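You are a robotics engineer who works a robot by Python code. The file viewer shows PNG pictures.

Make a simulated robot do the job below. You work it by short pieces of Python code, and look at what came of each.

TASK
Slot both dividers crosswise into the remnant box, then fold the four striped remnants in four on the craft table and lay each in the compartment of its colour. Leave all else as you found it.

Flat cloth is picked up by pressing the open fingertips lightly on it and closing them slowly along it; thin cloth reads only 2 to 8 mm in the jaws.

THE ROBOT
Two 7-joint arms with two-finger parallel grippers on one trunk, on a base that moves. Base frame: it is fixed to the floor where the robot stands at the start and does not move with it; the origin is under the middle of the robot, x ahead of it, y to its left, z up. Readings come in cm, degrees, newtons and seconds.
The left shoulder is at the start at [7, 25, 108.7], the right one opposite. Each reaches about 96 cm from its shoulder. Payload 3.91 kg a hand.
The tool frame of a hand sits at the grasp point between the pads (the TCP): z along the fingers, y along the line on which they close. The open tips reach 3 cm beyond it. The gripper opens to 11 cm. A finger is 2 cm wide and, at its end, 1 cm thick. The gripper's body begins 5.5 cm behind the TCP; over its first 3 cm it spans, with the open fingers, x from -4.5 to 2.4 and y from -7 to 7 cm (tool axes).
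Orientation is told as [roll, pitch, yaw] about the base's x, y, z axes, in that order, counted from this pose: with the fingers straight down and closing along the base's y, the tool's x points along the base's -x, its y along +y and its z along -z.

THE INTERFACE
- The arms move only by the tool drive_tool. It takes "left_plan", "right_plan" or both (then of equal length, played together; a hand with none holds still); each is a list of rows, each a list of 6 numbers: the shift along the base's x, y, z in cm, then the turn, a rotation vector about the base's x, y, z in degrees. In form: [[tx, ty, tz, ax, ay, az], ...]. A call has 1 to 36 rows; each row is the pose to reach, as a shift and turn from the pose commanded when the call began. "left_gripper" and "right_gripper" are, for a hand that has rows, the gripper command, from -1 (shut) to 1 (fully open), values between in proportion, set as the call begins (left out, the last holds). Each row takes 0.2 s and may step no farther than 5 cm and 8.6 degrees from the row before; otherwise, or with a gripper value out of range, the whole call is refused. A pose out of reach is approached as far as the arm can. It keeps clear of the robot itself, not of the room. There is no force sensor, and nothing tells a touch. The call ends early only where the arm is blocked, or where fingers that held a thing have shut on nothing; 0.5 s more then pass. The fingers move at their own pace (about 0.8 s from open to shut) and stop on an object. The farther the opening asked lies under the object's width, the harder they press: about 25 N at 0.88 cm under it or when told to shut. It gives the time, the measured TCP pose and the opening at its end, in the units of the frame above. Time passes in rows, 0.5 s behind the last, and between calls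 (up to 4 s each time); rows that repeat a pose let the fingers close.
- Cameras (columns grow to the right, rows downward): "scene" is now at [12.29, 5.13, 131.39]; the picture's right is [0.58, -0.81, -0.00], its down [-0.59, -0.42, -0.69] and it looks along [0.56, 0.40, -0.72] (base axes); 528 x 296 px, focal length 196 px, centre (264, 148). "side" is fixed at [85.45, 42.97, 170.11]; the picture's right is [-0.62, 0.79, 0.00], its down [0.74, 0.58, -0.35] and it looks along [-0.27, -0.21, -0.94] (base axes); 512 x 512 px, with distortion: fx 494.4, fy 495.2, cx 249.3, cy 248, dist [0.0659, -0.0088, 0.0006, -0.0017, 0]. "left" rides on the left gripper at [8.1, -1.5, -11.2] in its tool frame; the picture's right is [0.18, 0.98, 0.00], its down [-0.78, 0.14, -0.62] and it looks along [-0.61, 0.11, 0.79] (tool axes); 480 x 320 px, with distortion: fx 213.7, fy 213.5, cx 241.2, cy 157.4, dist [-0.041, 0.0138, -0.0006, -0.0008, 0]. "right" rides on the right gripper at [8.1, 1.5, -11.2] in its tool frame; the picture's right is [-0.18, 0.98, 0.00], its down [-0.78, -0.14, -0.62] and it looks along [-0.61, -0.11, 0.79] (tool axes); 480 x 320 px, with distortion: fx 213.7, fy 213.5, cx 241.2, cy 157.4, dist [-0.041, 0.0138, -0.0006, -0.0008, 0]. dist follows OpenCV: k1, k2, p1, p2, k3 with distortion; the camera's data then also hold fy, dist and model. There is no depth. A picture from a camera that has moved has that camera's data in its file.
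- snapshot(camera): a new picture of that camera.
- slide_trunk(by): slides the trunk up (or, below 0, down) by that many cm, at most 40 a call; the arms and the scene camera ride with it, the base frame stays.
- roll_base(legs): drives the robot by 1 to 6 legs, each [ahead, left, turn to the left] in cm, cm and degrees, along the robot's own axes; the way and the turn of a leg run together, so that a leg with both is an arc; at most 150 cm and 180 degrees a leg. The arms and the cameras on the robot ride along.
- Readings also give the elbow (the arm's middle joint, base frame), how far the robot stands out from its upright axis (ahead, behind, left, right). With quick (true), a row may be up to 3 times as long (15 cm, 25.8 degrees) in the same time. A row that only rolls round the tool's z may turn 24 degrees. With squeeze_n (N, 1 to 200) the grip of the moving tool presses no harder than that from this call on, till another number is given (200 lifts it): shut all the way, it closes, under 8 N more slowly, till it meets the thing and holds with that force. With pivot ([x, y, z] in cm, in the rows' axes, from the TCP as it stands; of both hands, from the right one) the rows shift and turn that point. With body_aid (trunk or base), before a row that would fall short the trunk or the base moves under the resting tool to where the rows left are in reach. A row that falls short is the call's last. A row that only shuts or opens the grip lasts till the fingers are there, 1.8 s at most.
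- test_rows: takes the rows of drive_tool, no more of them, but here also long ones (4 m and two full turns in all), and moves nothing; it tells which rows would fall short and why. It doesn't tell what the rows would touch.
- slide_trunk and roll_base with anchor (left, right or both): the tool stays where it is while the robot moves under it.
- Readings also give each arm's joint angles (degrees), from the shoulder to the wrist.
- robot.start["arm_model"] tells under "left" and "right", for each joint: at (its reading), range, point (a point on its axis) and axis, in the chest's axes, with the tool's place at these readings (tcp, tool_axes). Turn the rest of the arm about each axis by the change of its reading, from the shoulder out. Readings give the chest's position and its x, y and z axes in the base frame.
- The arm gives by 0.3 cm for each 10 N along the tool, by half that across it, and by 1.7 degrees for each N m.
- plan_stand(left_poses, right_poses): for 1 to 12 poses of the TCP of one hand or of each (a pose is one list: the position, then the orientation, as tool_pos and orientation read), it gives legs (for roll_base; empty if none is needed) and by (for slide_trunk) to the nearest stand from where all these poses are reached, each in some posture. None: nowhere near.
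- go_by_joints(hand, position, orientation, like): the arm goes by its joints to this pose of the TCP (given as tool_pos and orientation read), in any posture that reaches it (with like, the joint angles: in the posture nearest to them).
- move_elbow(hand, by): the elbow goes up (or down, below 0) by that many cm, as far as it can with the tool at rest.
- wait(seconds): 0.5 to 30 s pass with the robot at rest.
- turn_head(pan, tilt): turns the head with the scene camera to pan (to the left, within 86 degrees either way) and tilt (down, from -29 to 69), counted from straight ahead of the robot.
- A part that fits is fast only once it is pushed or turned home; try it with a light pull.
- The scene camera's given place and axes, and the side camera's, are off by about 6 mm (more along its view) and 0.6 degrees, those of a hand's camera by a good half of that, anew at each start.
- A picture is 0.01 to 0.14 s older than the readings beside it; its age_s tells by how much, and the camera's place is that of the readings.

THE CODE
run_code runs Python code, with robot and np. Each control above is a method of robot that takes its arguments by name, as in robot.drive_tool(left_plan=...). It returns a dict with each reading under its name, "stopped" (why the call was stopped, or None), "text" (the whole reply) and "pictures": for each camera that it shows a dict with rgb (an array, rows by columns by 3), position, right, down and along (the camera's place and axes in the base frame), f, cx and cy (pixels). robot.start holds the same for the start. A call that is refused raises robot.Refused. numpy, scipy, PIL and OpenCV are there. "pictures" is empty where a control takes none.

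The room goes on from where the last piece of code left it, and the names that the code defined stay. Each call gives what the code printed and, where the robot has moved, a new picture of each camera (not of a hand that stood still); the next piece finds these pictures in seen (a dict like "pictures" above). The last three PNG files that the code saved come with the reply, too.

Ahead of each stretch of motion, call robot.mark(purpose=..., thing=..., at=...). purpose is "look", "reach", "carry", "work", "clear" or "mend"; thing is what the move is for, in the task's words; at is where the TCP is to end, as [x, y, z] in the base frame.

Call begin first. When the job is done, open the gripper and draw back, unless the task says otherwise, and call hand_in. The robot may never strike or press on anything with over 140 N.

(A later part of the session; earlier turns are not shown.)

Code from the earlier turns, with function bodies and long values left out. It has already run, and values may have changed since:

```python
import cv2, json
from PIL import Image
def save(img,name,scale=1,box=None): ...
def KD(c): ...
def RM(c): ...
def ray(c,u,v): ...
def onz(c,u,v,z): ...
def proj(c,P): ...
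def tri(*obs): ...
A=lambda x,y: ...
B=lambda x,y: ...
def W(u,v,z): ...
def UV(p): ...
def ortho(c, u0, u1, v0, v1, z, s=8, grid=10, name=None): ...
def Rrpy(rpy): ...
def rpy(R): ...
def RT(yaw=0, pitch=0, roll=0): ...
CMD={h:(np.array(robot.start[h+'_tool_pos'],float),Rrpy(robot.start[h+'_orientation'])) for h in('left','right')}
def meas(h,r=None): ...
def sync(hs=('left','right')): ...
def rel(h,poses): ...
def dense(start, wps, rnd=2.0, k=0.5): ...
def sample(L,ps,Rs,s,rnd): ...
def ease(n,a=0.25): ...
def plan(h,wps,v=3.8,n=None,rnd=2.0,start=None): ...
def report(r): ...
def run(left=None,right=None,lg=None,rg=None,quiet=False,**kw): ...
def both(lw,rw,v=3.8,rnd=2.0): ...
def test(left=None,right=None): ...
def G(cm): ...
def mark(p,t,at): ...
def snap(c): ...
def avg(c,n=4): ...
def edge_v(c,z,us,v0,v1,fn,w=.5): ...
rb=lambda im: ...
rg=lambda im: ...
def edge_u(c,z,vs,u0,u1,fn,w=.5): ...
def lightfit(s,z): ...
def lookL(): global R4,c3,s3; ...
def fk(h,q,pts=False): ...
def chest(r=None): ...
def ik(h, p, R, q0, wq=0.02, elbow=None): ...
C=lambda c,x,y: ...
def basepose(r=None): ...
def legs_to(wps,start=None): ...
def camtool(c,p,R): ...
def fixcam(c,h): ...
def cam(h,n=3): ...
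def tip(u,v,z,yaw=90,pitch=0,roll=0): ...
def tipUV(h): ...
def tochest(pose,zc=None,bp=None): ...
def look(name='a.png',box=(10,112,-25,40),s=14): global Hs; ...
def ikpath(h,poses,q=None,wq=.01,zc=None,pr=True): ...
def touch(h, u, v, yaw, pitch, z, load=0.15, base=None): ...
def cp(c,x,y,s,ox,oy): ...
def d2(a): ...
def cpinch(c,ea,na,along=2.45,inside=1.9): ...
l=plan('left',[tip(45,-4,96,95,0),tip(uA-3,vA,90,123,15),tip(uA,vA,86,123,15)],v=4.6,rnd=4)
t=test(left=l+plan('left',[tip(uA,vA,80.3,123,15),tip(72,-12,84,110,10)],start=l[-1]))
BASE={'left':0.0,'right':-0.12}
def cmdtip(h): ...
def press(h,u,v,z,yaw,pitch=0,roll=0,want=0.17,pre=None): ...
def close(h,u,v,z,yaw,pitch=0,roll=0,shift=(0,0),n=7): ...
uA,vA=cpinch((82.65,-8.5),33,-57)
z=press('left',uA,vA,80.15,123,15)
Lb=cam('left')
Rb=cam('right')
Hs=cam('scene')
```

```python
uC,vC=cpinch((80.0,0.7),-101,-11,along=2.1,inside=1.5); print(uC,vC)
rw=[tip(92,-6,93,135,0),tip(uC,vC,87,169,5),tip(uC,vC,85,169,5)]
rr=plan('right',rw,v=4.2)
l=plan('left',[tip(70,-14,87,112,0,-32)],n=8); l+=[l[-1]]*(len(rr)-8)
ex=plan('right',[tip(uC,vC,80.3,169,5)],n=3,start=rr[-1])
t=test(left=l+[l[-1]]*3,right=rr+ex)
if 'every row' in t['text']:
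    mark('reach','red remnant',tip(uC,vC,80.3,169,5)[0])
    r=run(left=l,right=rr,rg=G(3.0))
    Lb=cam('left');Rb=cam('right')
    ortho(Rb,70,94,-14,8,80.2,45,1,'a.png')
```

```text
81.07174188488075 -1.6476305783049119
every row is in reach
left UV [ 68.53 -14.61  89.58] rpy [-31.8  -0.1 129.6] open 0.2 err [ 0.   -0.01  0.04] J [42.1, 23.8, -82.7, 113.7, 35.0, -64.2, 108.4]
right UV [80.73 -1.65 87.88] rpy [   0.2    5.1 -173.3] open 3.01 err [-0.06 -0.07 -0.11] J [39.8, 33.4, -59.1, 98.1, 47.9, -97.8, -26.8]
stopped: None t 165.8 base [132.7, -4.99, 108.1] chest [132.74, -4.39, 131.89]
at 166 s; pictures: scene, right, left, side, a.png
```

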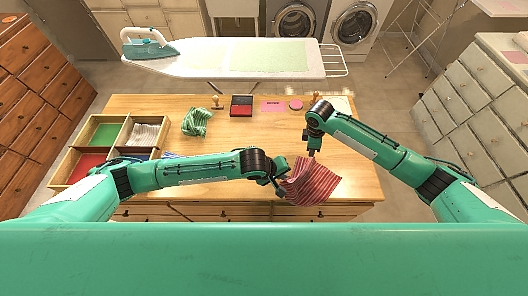

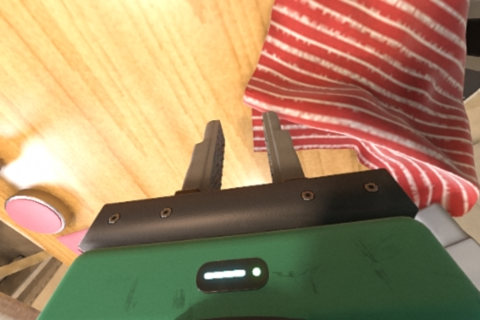

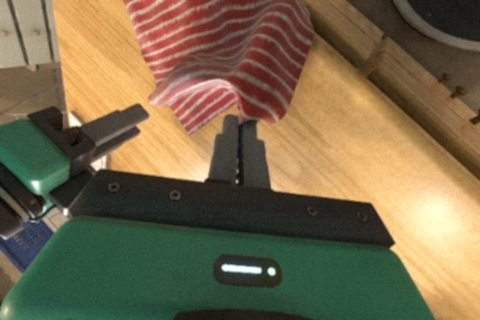

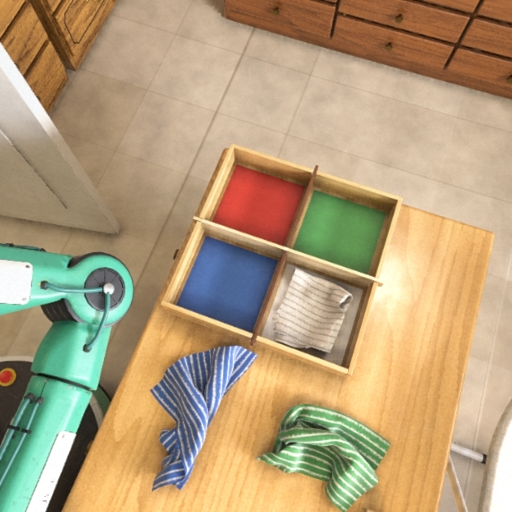

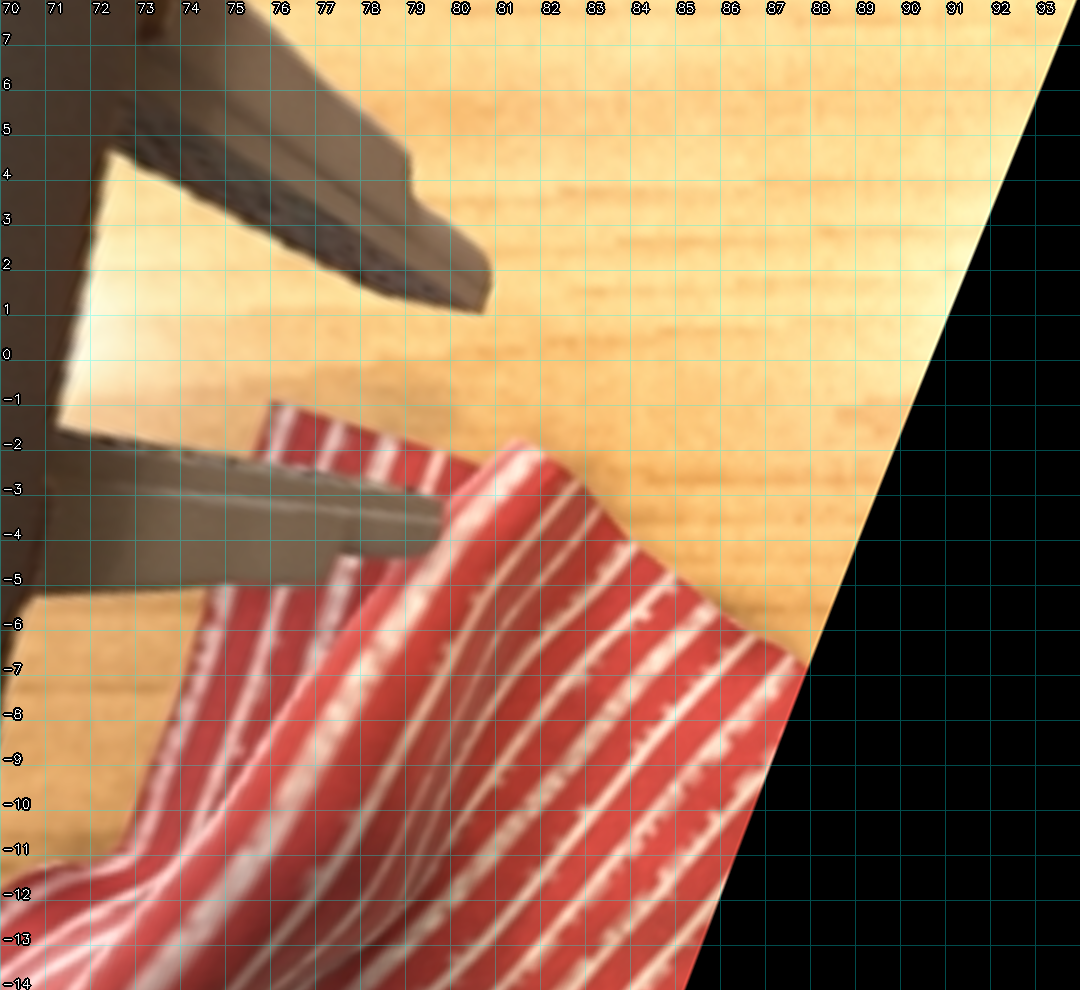

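```python
uC,vC=cpinch((76.1,-0.9),-107,-17,along=2.15,inside=1.55); print(uC,vC)
rr=plan('right',[tip(uC,vC,83,163,3),tip(uC,vC,80.3,163,3)])
t=test(right=rr)
if 'every row' in t['text']:
    z=press('right',uC,vC,80.25,163,3,pre=[tip(uC,vC,83.5,163,3)])
    Rc=cam('right',2)
    mark('work','red remnant',tip(uC,vC,80.3,163,3)[0])
    r=close('right',uC,vC,z,163,3,n=5)
    Rb=cam('right')
    a=np.hstack([cv2.resize(x['rgb'][20:200,160:360],None,fx=3.5,fy=3.5,interpolation=cv2.INTER_CUBIC) for x in (Rc,Rb)]);Image.fromarray(a).save('a.png')
```

```text
76.95367320658882 -3.409231367640768
every row is in reach
right give 0.22 tip [76.89 -3.46 80.35] cmd z 80.30
right opening 0.0 0.0
at 170 s; pictures: scene, right, side, a.png
```

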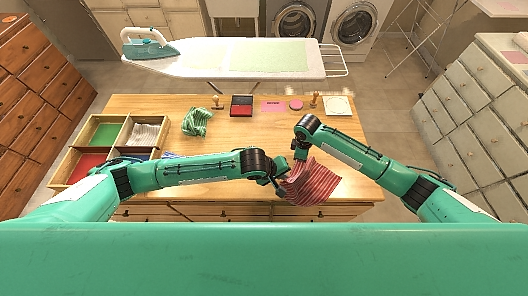

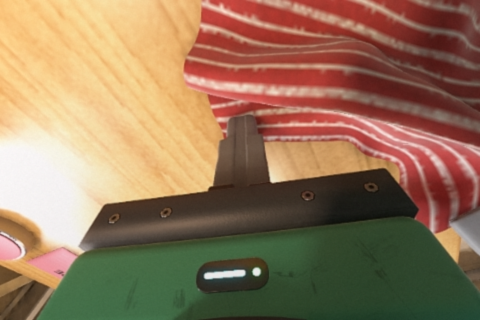

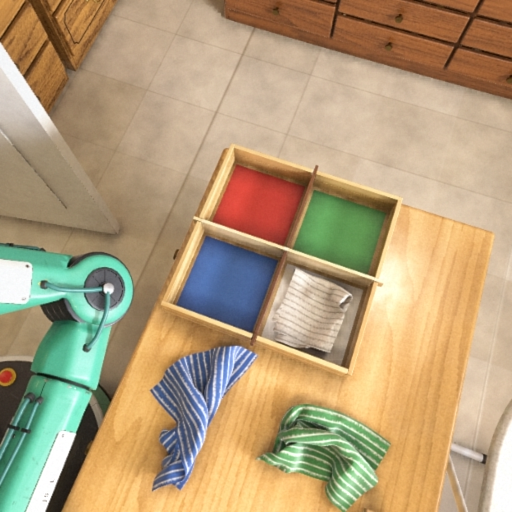

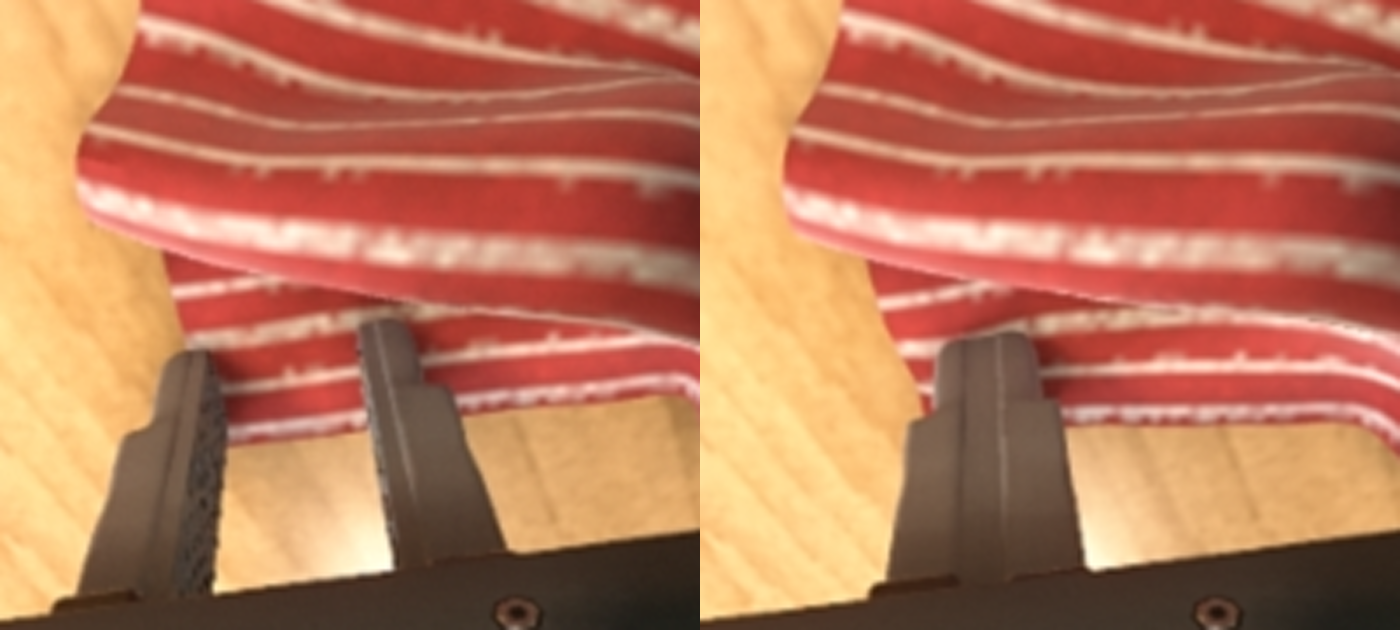

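```python
mark('mend','red remnant',tip(uC,vC,80.3,163,12)[0])
r=run(right=[tip(uC,vC,80.4,163,6),tip(uC-.1,vC-.3,80.45,163,12),tip(uC-.1,vC-.3,80.15,163,12)],rg=G(3.6))
print(tipUV('right'))
Rc=cam('right',2)
ortho(Rc,70,86,-12,4,80.2,60,1,'a.png')
```

```text
left UV [ 68.52 -14.66  89.59] rpy [-31.8  -0.1 129.6] open 0.2 err [ 0.01 -0.06  0.05] J [42.1, 23.7, -82.7, 113.7, 35.0, -64.2, 108.4]
right UV [76.2  -3.36 83.41] rpy [   0.3   11.7 -179.4] open 3.56 err [-0.1   0.15  0.33] J [38.5, 25.2, -63.4, 91.6, 41.5, -101.2, -17.7]
stopped: None t 171.5 base [132.7, -4.99, 108.1] chest [132.73, -4.45, 131.88]
[76.78 -3.55 80.47]
at 171 s; pictures: scene, right, side, a.png
```

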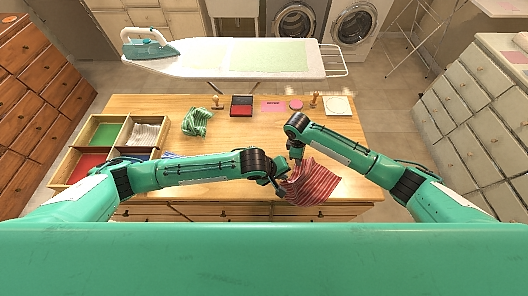

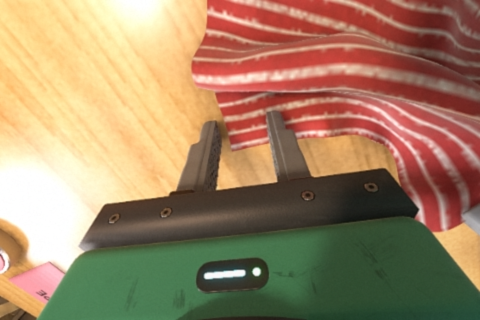

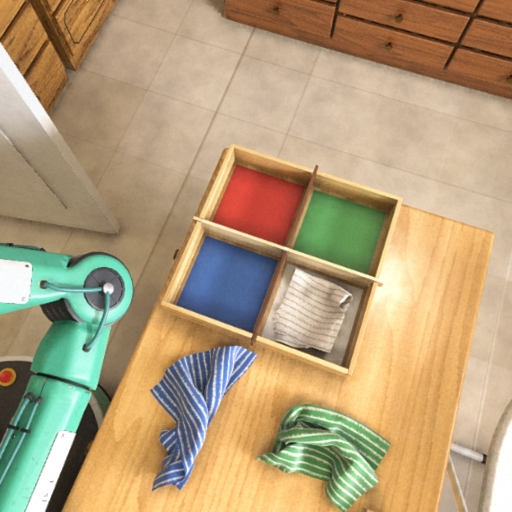

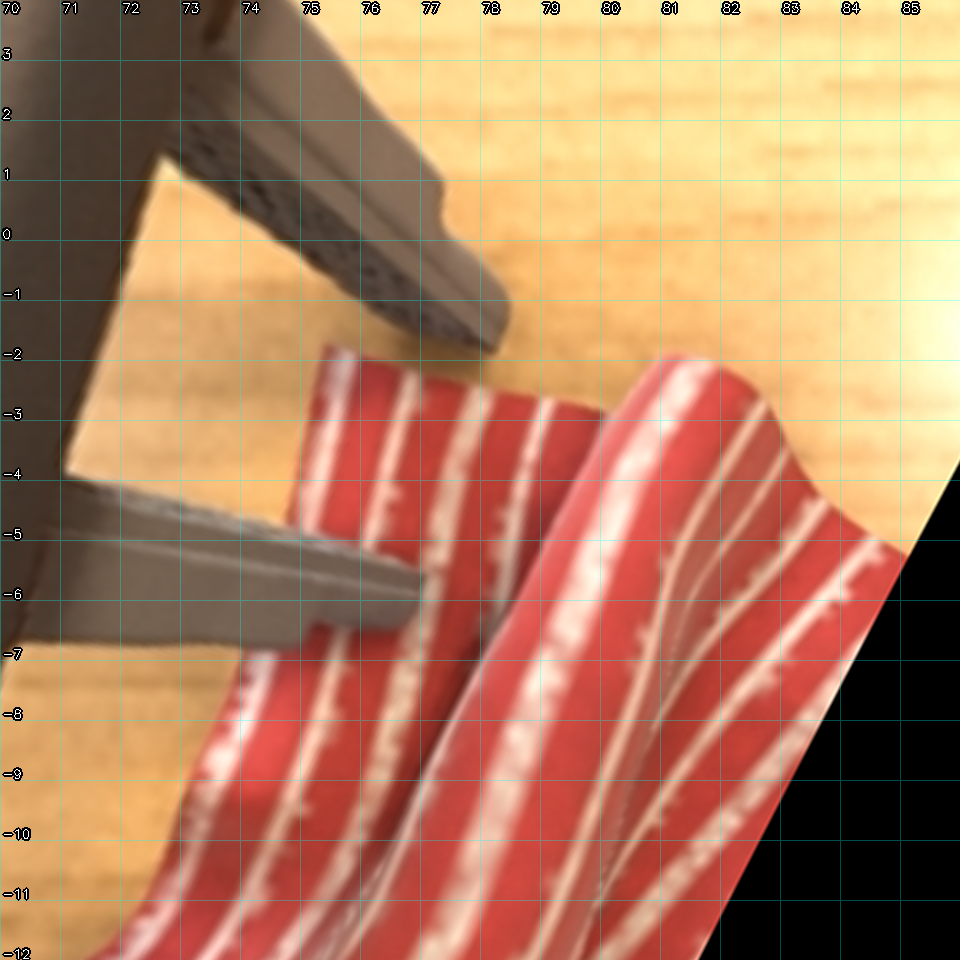

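```python
r=close('right',uC-.1,vC-.3,80.25,163,12,1.2,shift=d2(-107)*1.5,n=7)
Rb=cam('right'); save(Rb['rgb'],'a.png',5,(140,20,360,200))
```

```text
right opening 0.66 0.22
at 174 s; pictures: scene, right, side, a.png
```

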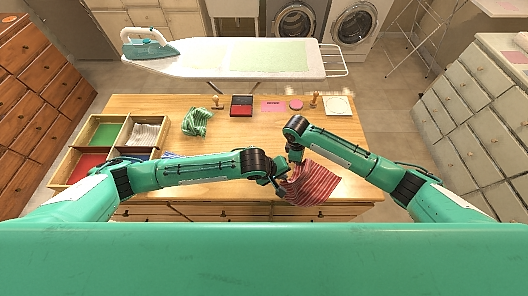

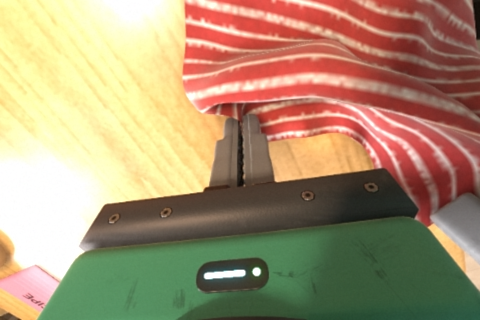

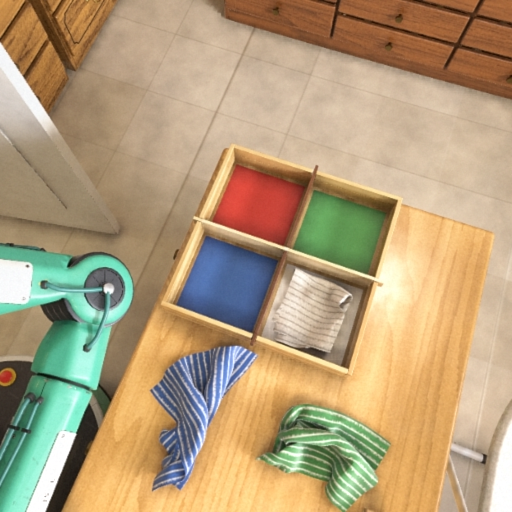

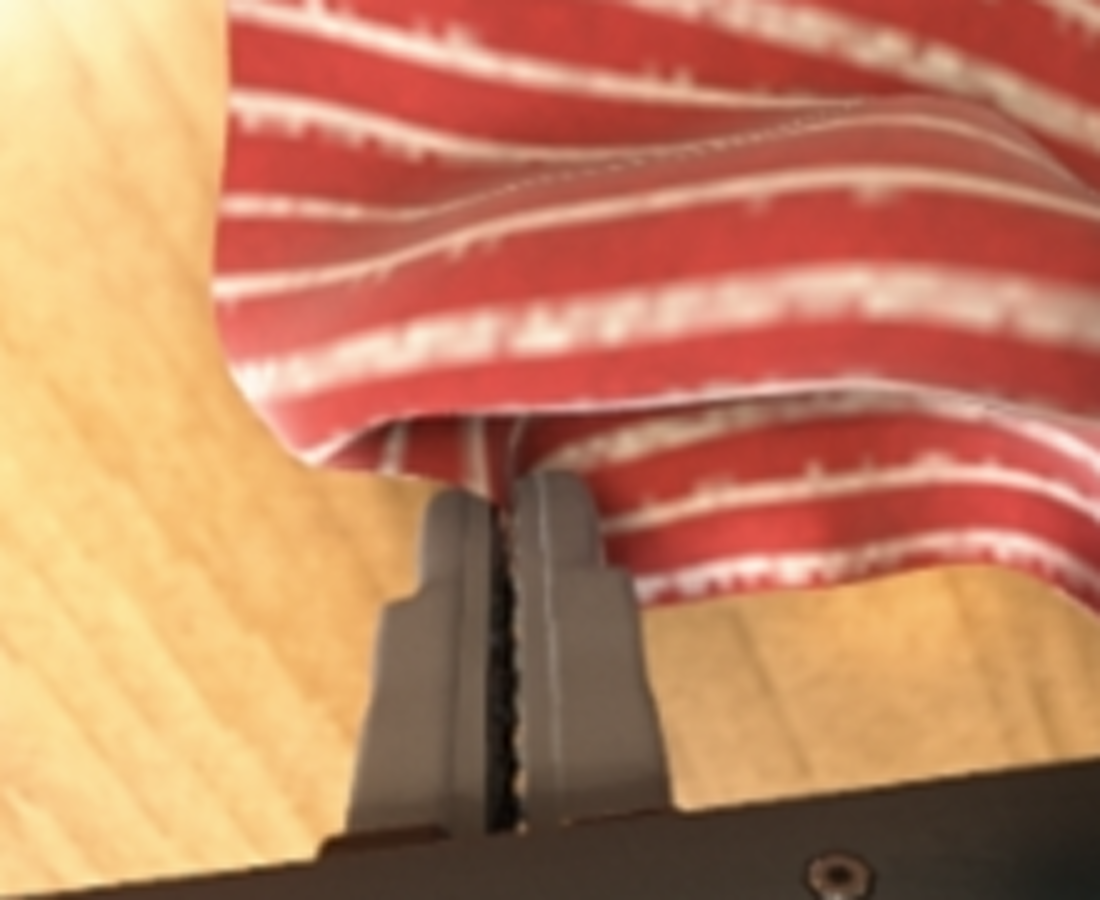

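```python
lw=[tip(67,-13,91,108,-3,-22),tip(60,-15,100,96,-15,-6),tip(56.8,-16,106,90,-25,0)]
rw=[tip(78.5,-4.5,86,150,5,0),tip(77,-11,99,110,-12,0),tip(74.2,-16,106,90,-25,0)]
l,rr=both(lw,rw,v=3.4,rnd=3)
print([round(float(np.linalg.norm((a[0]+a[1].apply([0,0,3]))-(b[0]+b[1].apply([0,0,3])))),1) for a,b in zip(l,rr)])
t=test(left=l,right=rr)
```

```text
[12.9, 13.2, 13.8, 14.3, 14.5, 14.8, 15.3, 15.9, 16.6, 17.1, 17.3, 17.3, 17.3, 17.4, 17.4]
right hand would fall short: row 15 (row 15: joint 4 at its end (1 is at the shoulder); short by 0.9 cm and 2.0 degrees; the last pose is in reach with the trunk moved by 5.0 cm; with body_aid the robot looks for a place from which the rows are in reach)
at 174 s; pictures: scene, side
```

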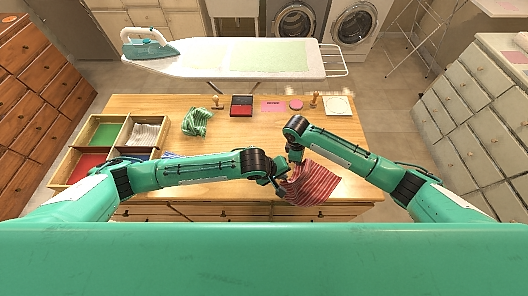

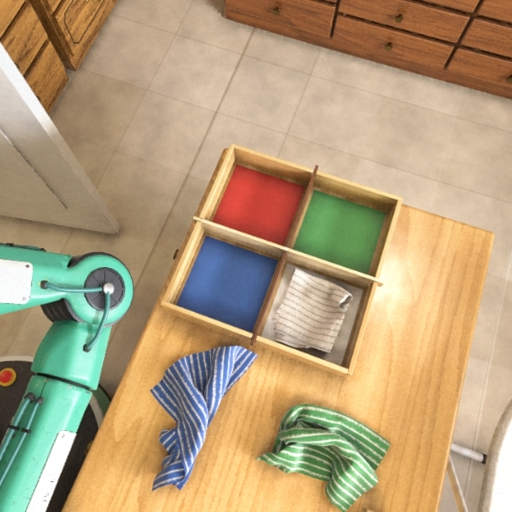

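```python
lw=[tip(67,-13,91,108,-3,-22),tip(60,-14.5,100,96,-10,-6),tip(56.8,-14.5,105,90,-15,0)]
rw=[tip(78.5,-4.5,86,150,5,0),tip(77,-10,99,110,-8,0),tip(74.2,-14.5,105,90,-15,0)]
l,rr=both(lw,rw,v=3.4,rnd=3)
t=test(left=l,right=rr)
if 'every row' in t['text']:
    mark('work','red remnant',l[-1][0])
    r=run(left=l,right=rr)
    Lb=cam('left');Rb=cam('right');Hs=cam('scene')
    save(Hs['rgb'],'a.png',8,(200,90,350,220))
```

```text
every row is in reach
left UV [ 56.84 -15.25 108.  ] rpy [ -0.  -14.8 107.9] open 0.2 err [0.03 0.04 0.1 ] J [74.7, 26.4, -85.9, 132.3, 63.1, -100.5, 102.2]
right UV [ 74.14 -15.32 107.85] rpy [  0.6 -15.1 107.4] open 0.22 err [-0.05 -0.06 -0.05] J [60.0, 38.0, -71.1, 138.9, 57.8, -107.1, 90.5]
stopped: None t 177.1 base [132.7, -5.0, 108.1] chest [132.7, -4.37, 131.88]
at 178 s; pictures: scene, right, left, side, a.png
```

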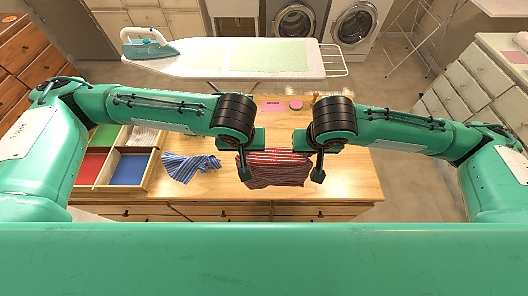

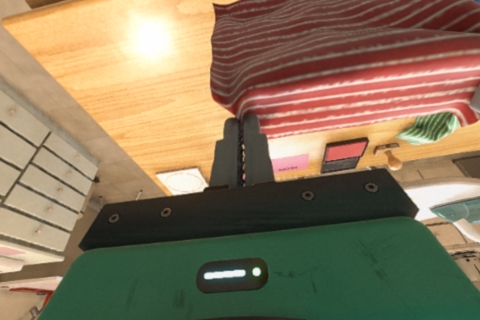

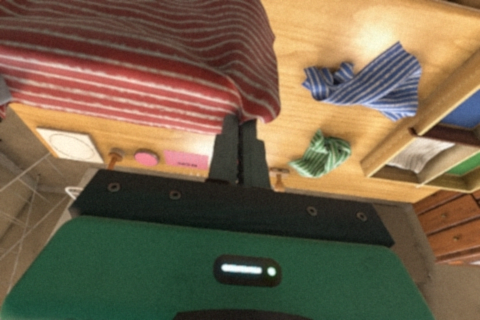

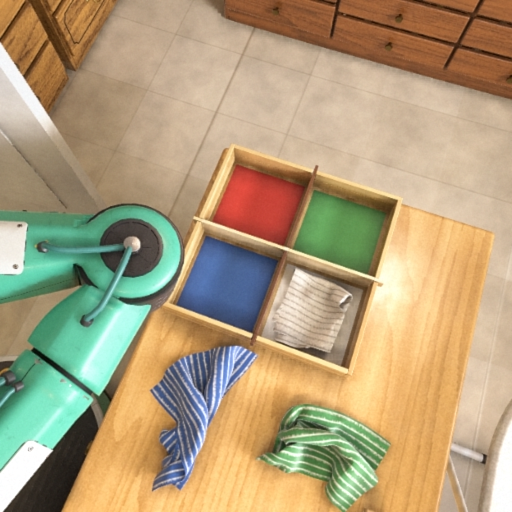

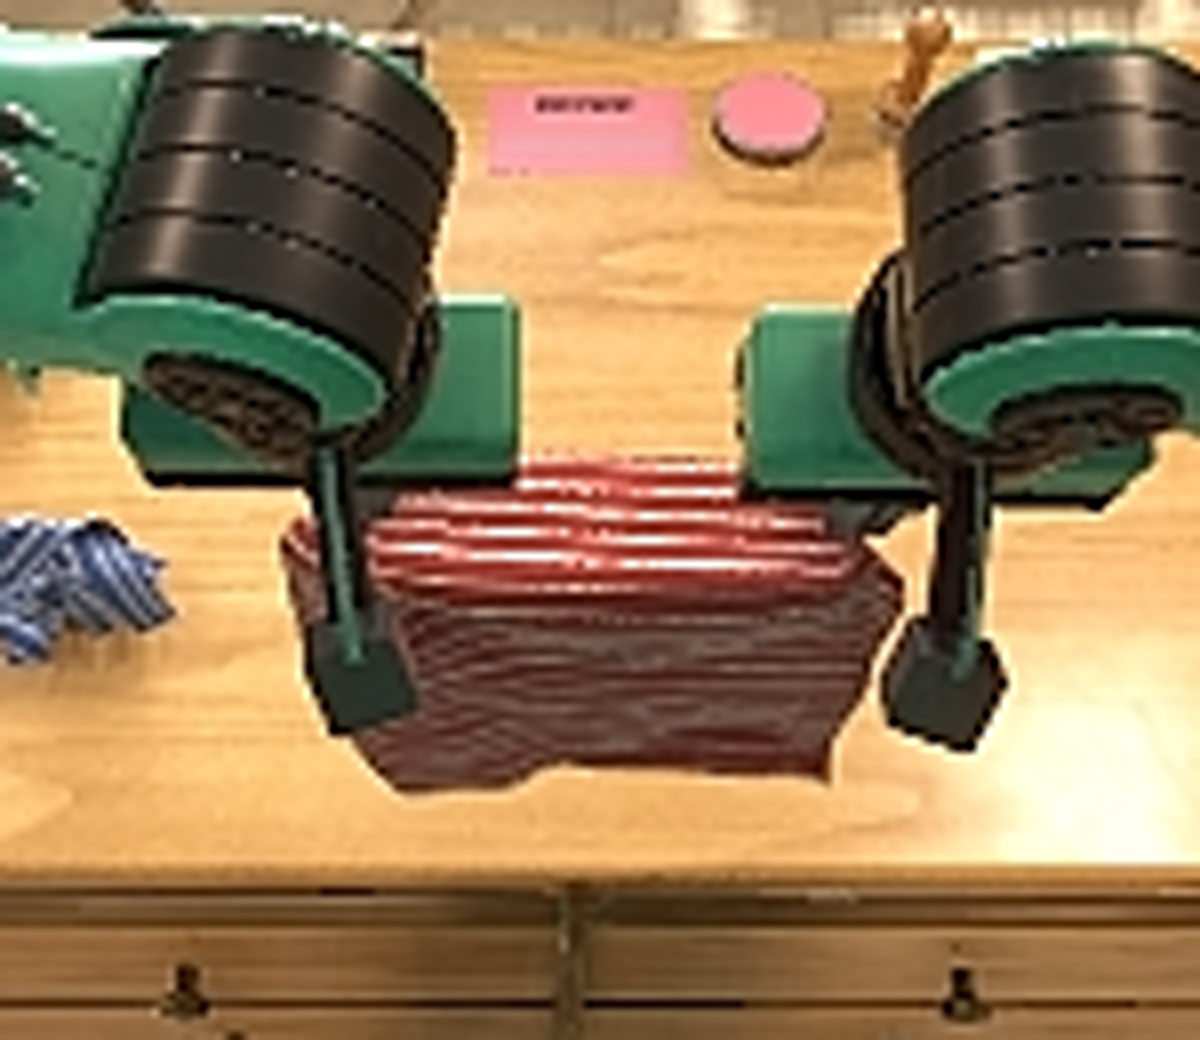

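```python
a=np.vstack([cv2.resize(x['rgb'][0:150,0:480],None,fx=3,fy=3,interpolation=cv2.INTER_CUBIC) for x in (Lb,Rb)]);Image.fromarray(a).save('a.png')
ortho(Hs,46,84,-24,4,83,32,2,'b.png')
```

```text
at 178 s; pictures: a.png, b.png
```

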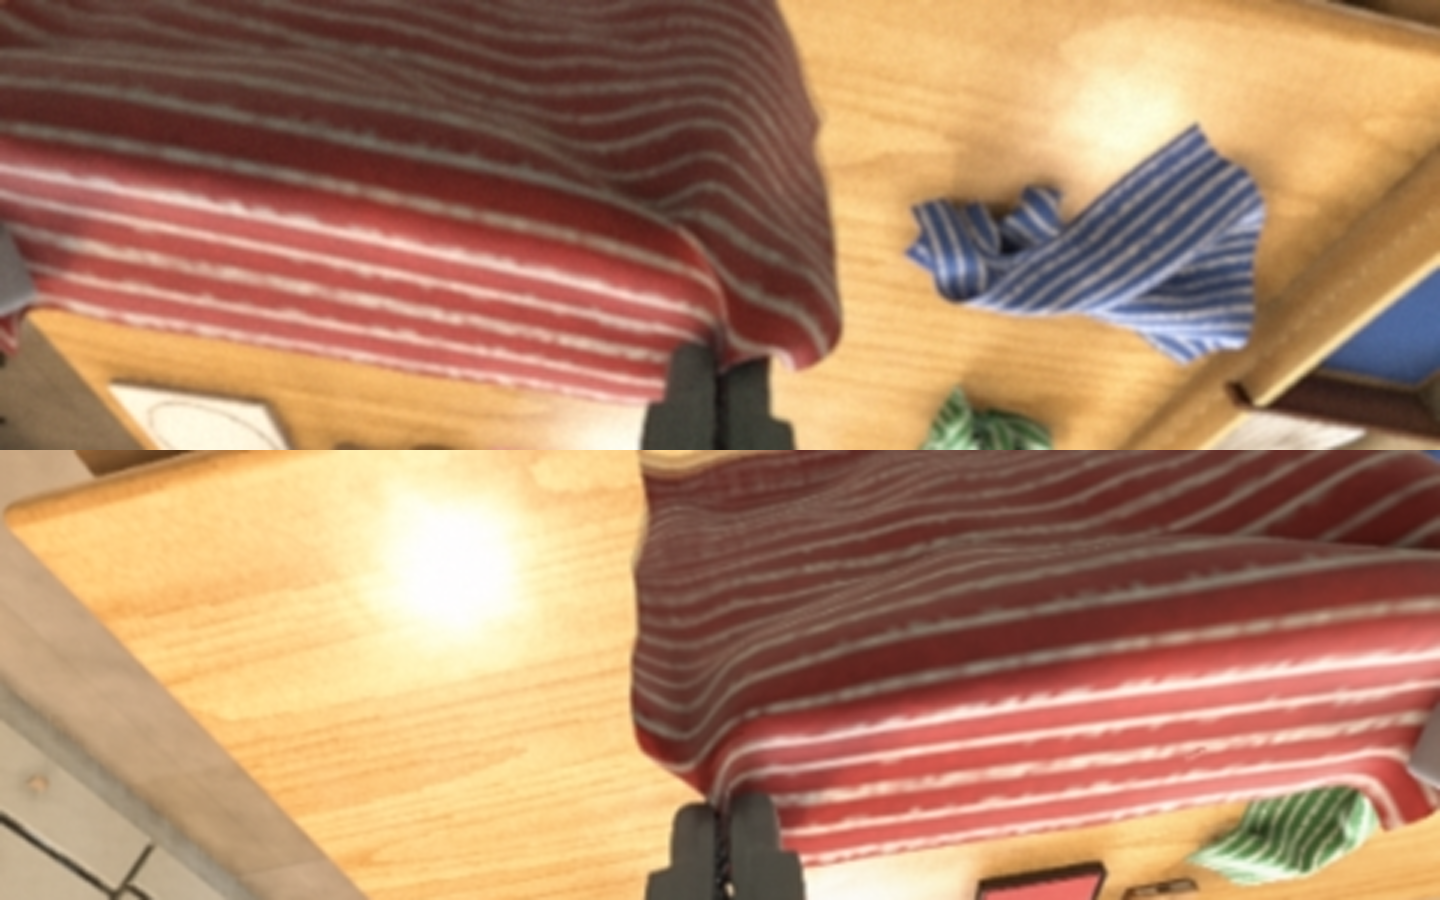

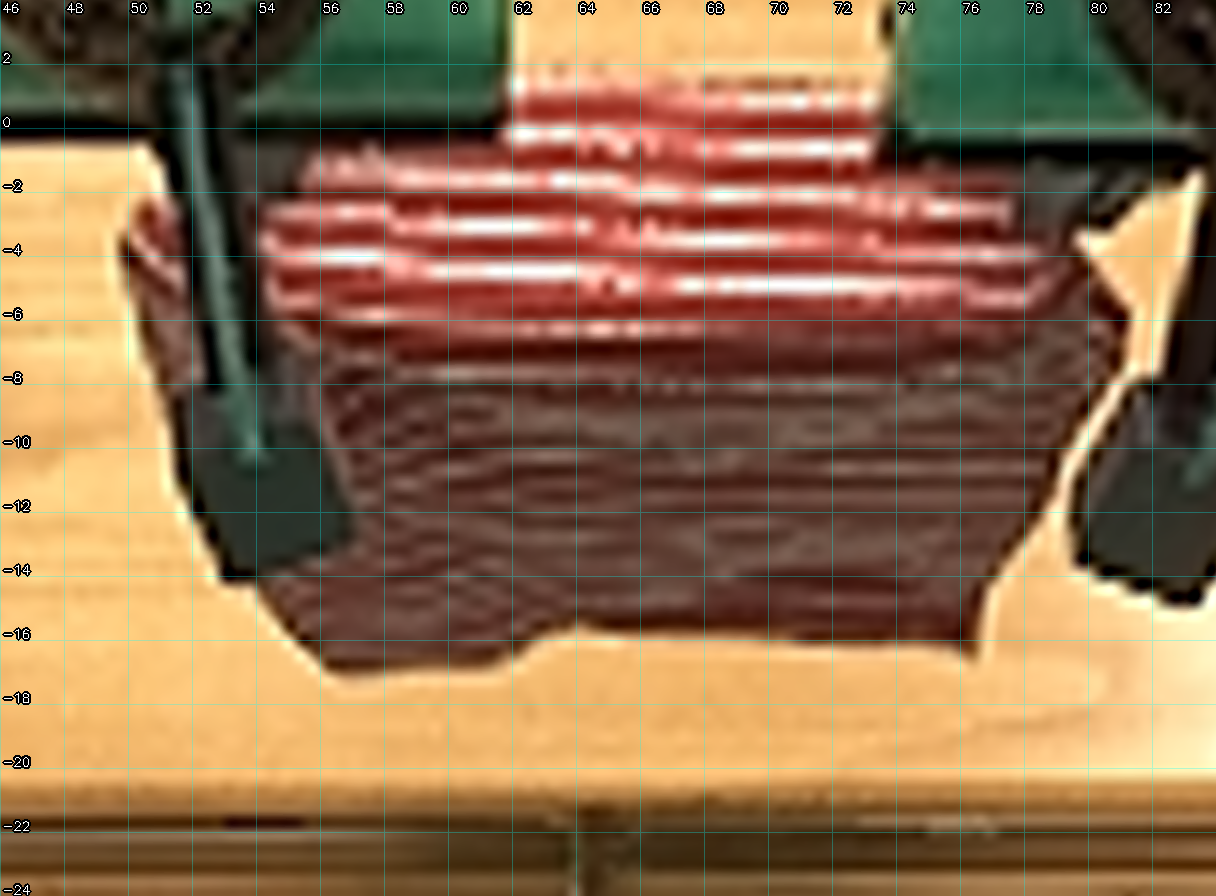

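```python
def pair(ws,uL,uR,dz=.25,dvR=0):
    return [tip(uL,v,z,90,p) for v,z,p in ws],[tip(uR,v+dvR,z+dz,90,p) for v,z,p in ws]
lw,rw=pair([(-12.5,101.5,-15),(-8,96.5,-12),(-1,90.5,-10),(9.5,88,-10)],56.8,74.2)
l,rr=both(lw,rw,v=2.6,rnd=2)
t=test(left=l,right=rr)
if 'every row' in t['text']:
    mark('work','red remnant',l[-1][0])
    r=run(left=l,right=rr)
    Lb=cam('left');Rb=cam('right');Hs=cam('scene')
    ortho(Hs,46,84,-20,16,80.2,30,2,'a.png')
    a=np.hstack([ortho(Lb,48,82,-14,14,80.1,20,2),ortho(Rb,48,82,-14,14,80.1,20,2)]);Image.fromarray(a).save('b.png')
```

```text
every row is in reach
left UV [56.98  8.9  91.06] rpy [ -0.2  -9.9 107.8] open 0.2 err [ 0.19 -0.02  0.11] J [67.5, 19.2, -89.5, 80.5, 60.8, -75.1, 64.7]
right UV [73.96  8.93 91.11] rpy [  0.3  -9.8 107.9] open 0.24 err [-0.21 -0.12 -0.09] J [59.1, 27.7, -76.9, 85.6, 54.9, -80.1, 57.0]
stopped: None t 181.8 base [132.7, -5.0, 108.1] chest [132.66, -4.22, 131.91]
at 182 s; pictures: scene, right, left, side, a.png, b.png
```

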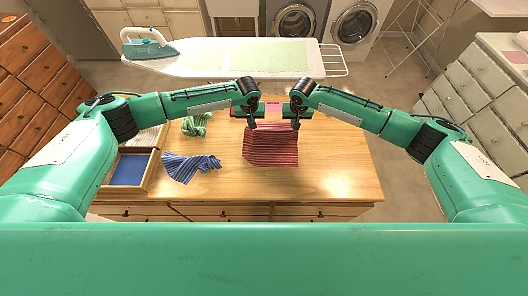

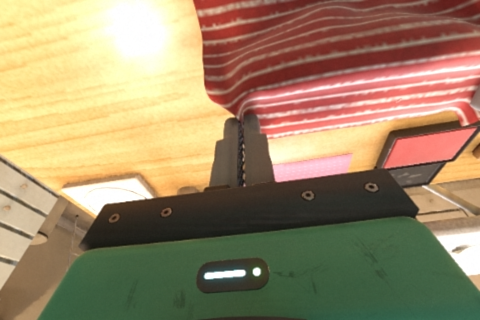

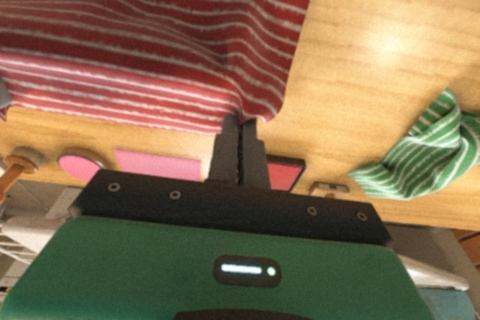

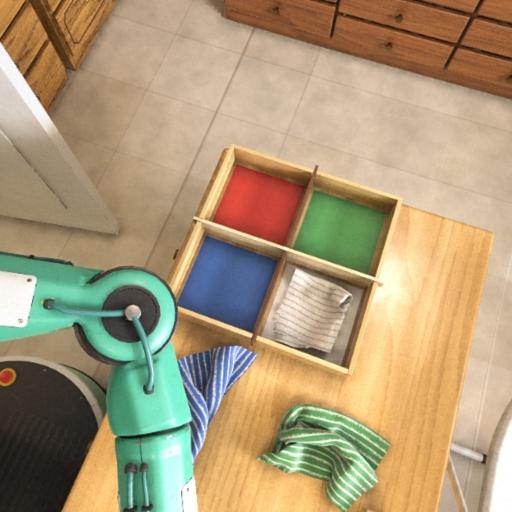

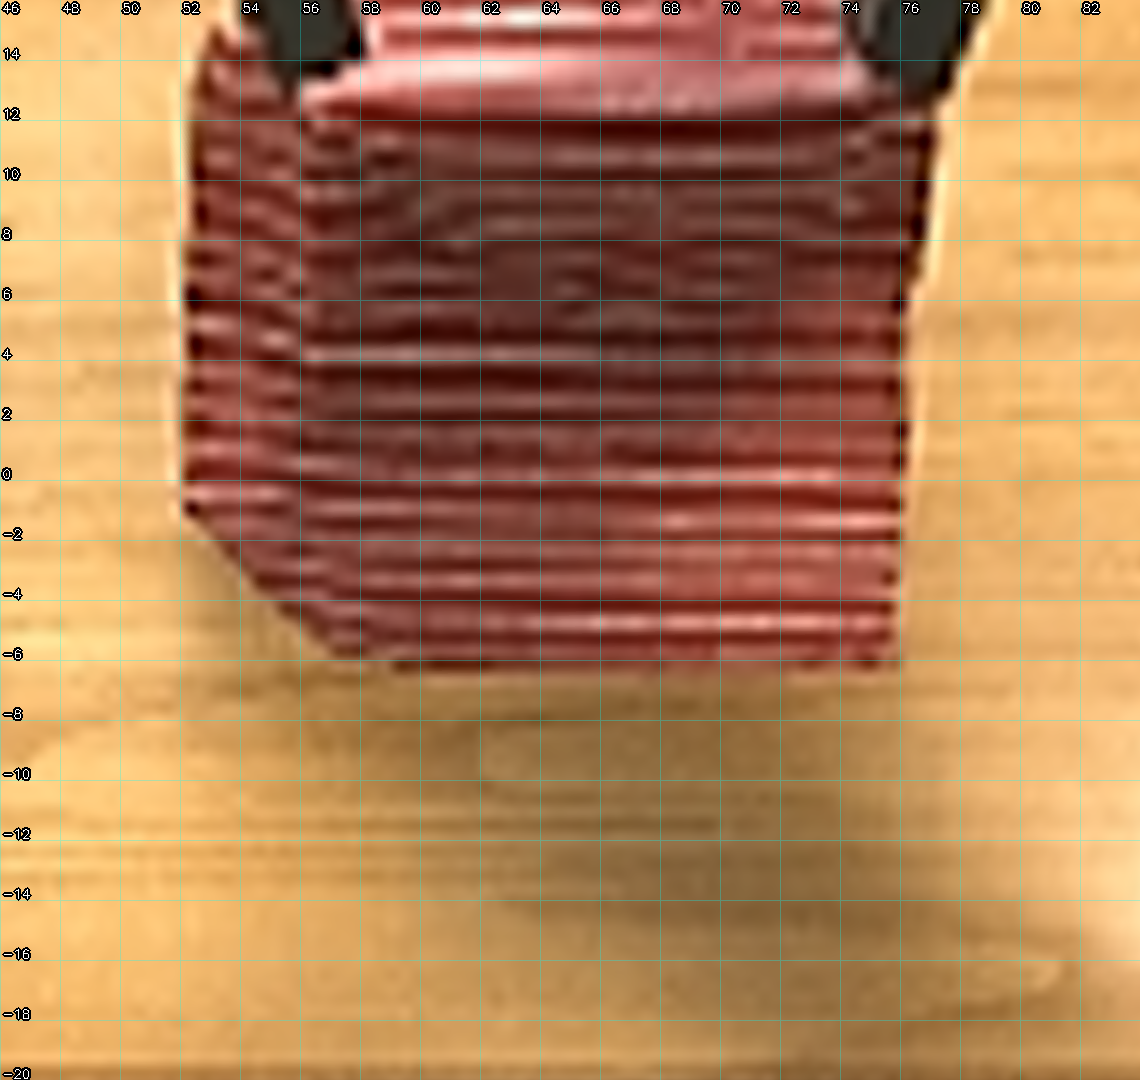

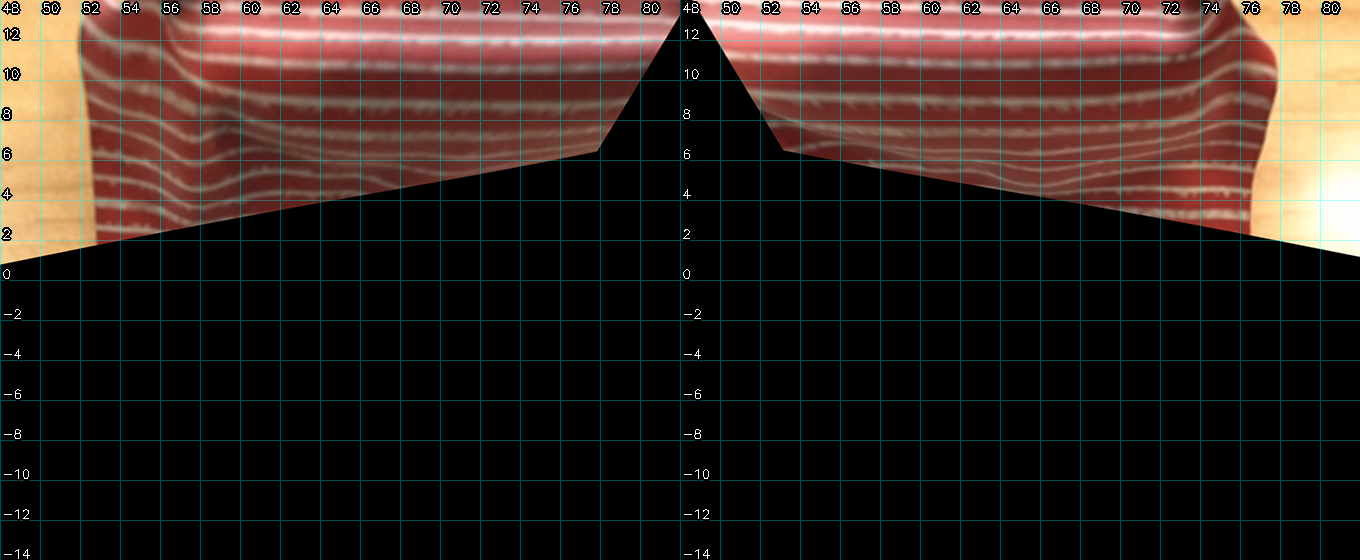

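```python
lw,rw=pair([(13,96,-18),(15,105,-28)],57.0,74.0)
l,rr=both(lw,rw,v=3.2,rnd=2)
lw2,rw2=pair([(11,100.5,-35),(0,91,-50),(-11.3,82.1,-62)],57.0,74.0)
n=len(plan('left',lw2,v=2.6,start=l[-1]))
l2=plan('left',lw2,n=n,start=l[-1]);r2=plan('right',rw2,n=n,start=rr[-1])
t=test(left=l+l2,right=rr+r2)
if 'every row' in t['text']:
    mark('mend','red remnant',l2[-1][0])
    r=run(left=l,right=rr)
    Lb=cam('left');Rb=cam('right');Hs=cam('scene')
    save(Hs['rgb'],'a.png',10,(220,80,330,180))
```

```text
every row is in reach
left UV [ 57.09  13.58 107.77] rpy [  0.1 -27.9 107.6] open 0.2 err [0.09 0.01 0.12] J [79.9, 22.2, -86.6, 90.8, 54.2, -79.6, 70.4]
right UV [ 73.91  13.58 107.86] rpy [  0.2 -27.8 107.8] open 0.22 err [-0.08 -0.04 -0.04] J [69.7, 30.5, -72.5, 96.0, 48.7, -84.6, 61.2]
stopped: None t 183.7 base [132.7, -5.0, 108.1] chest [132.66, -4.25, 131.86]
at 185 s; pictures: scene, right, left, side, a.png
```

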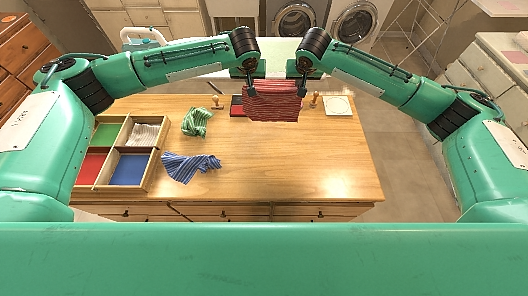

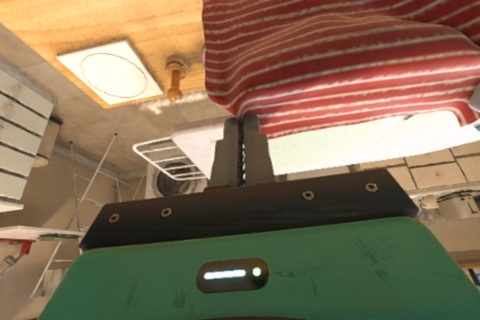

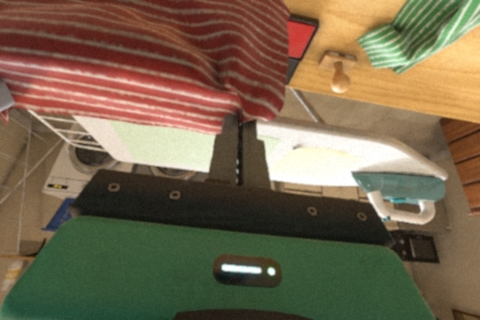

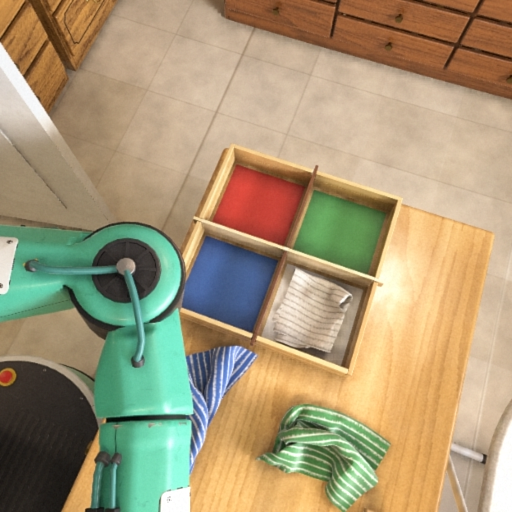

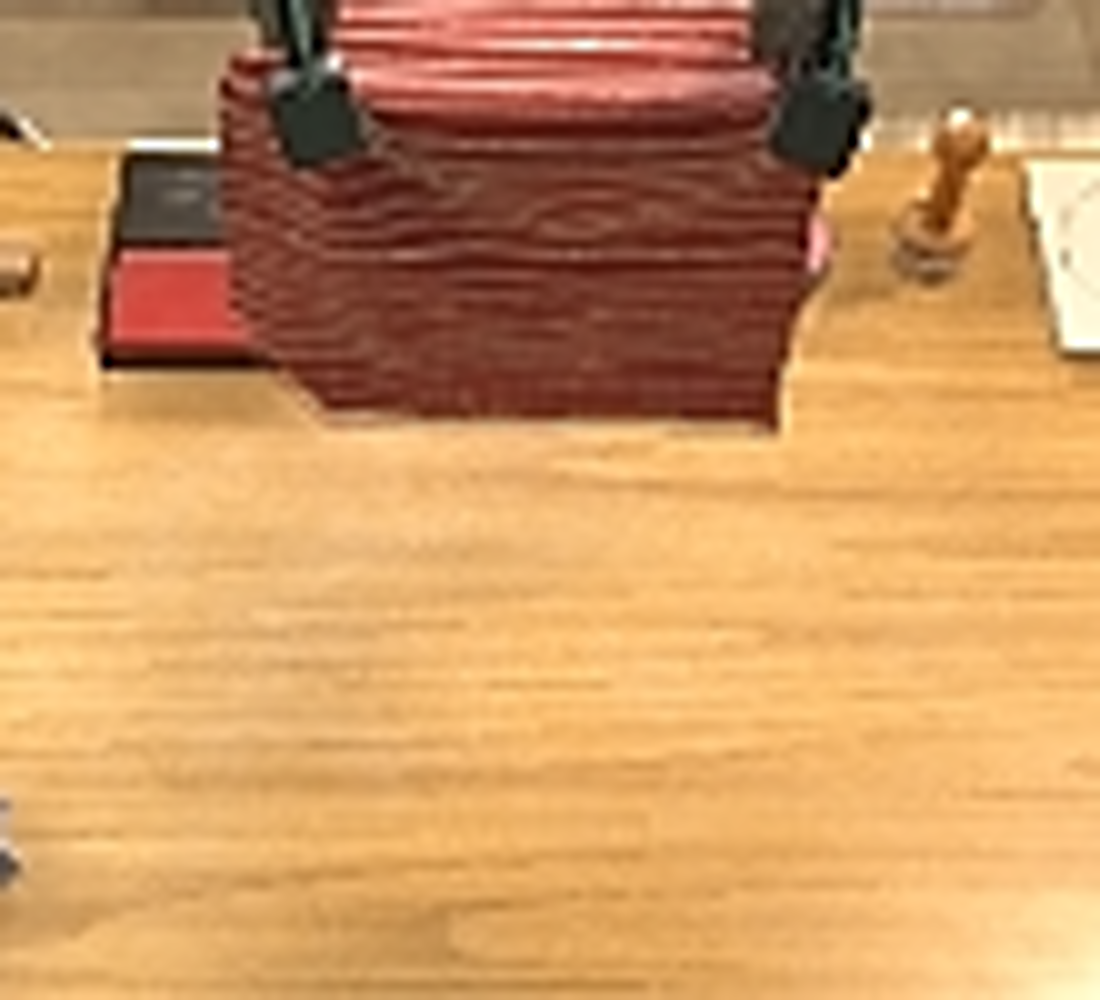

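```python
r=run(left=l2,right=r2,quiet=True)
Hs=cam('scene'); ortho(Hs,46,84,-20,18,80.2,28,2,'a.png')
```

```text
at 190 s; pictures: scene, right, left, side, a.png
```

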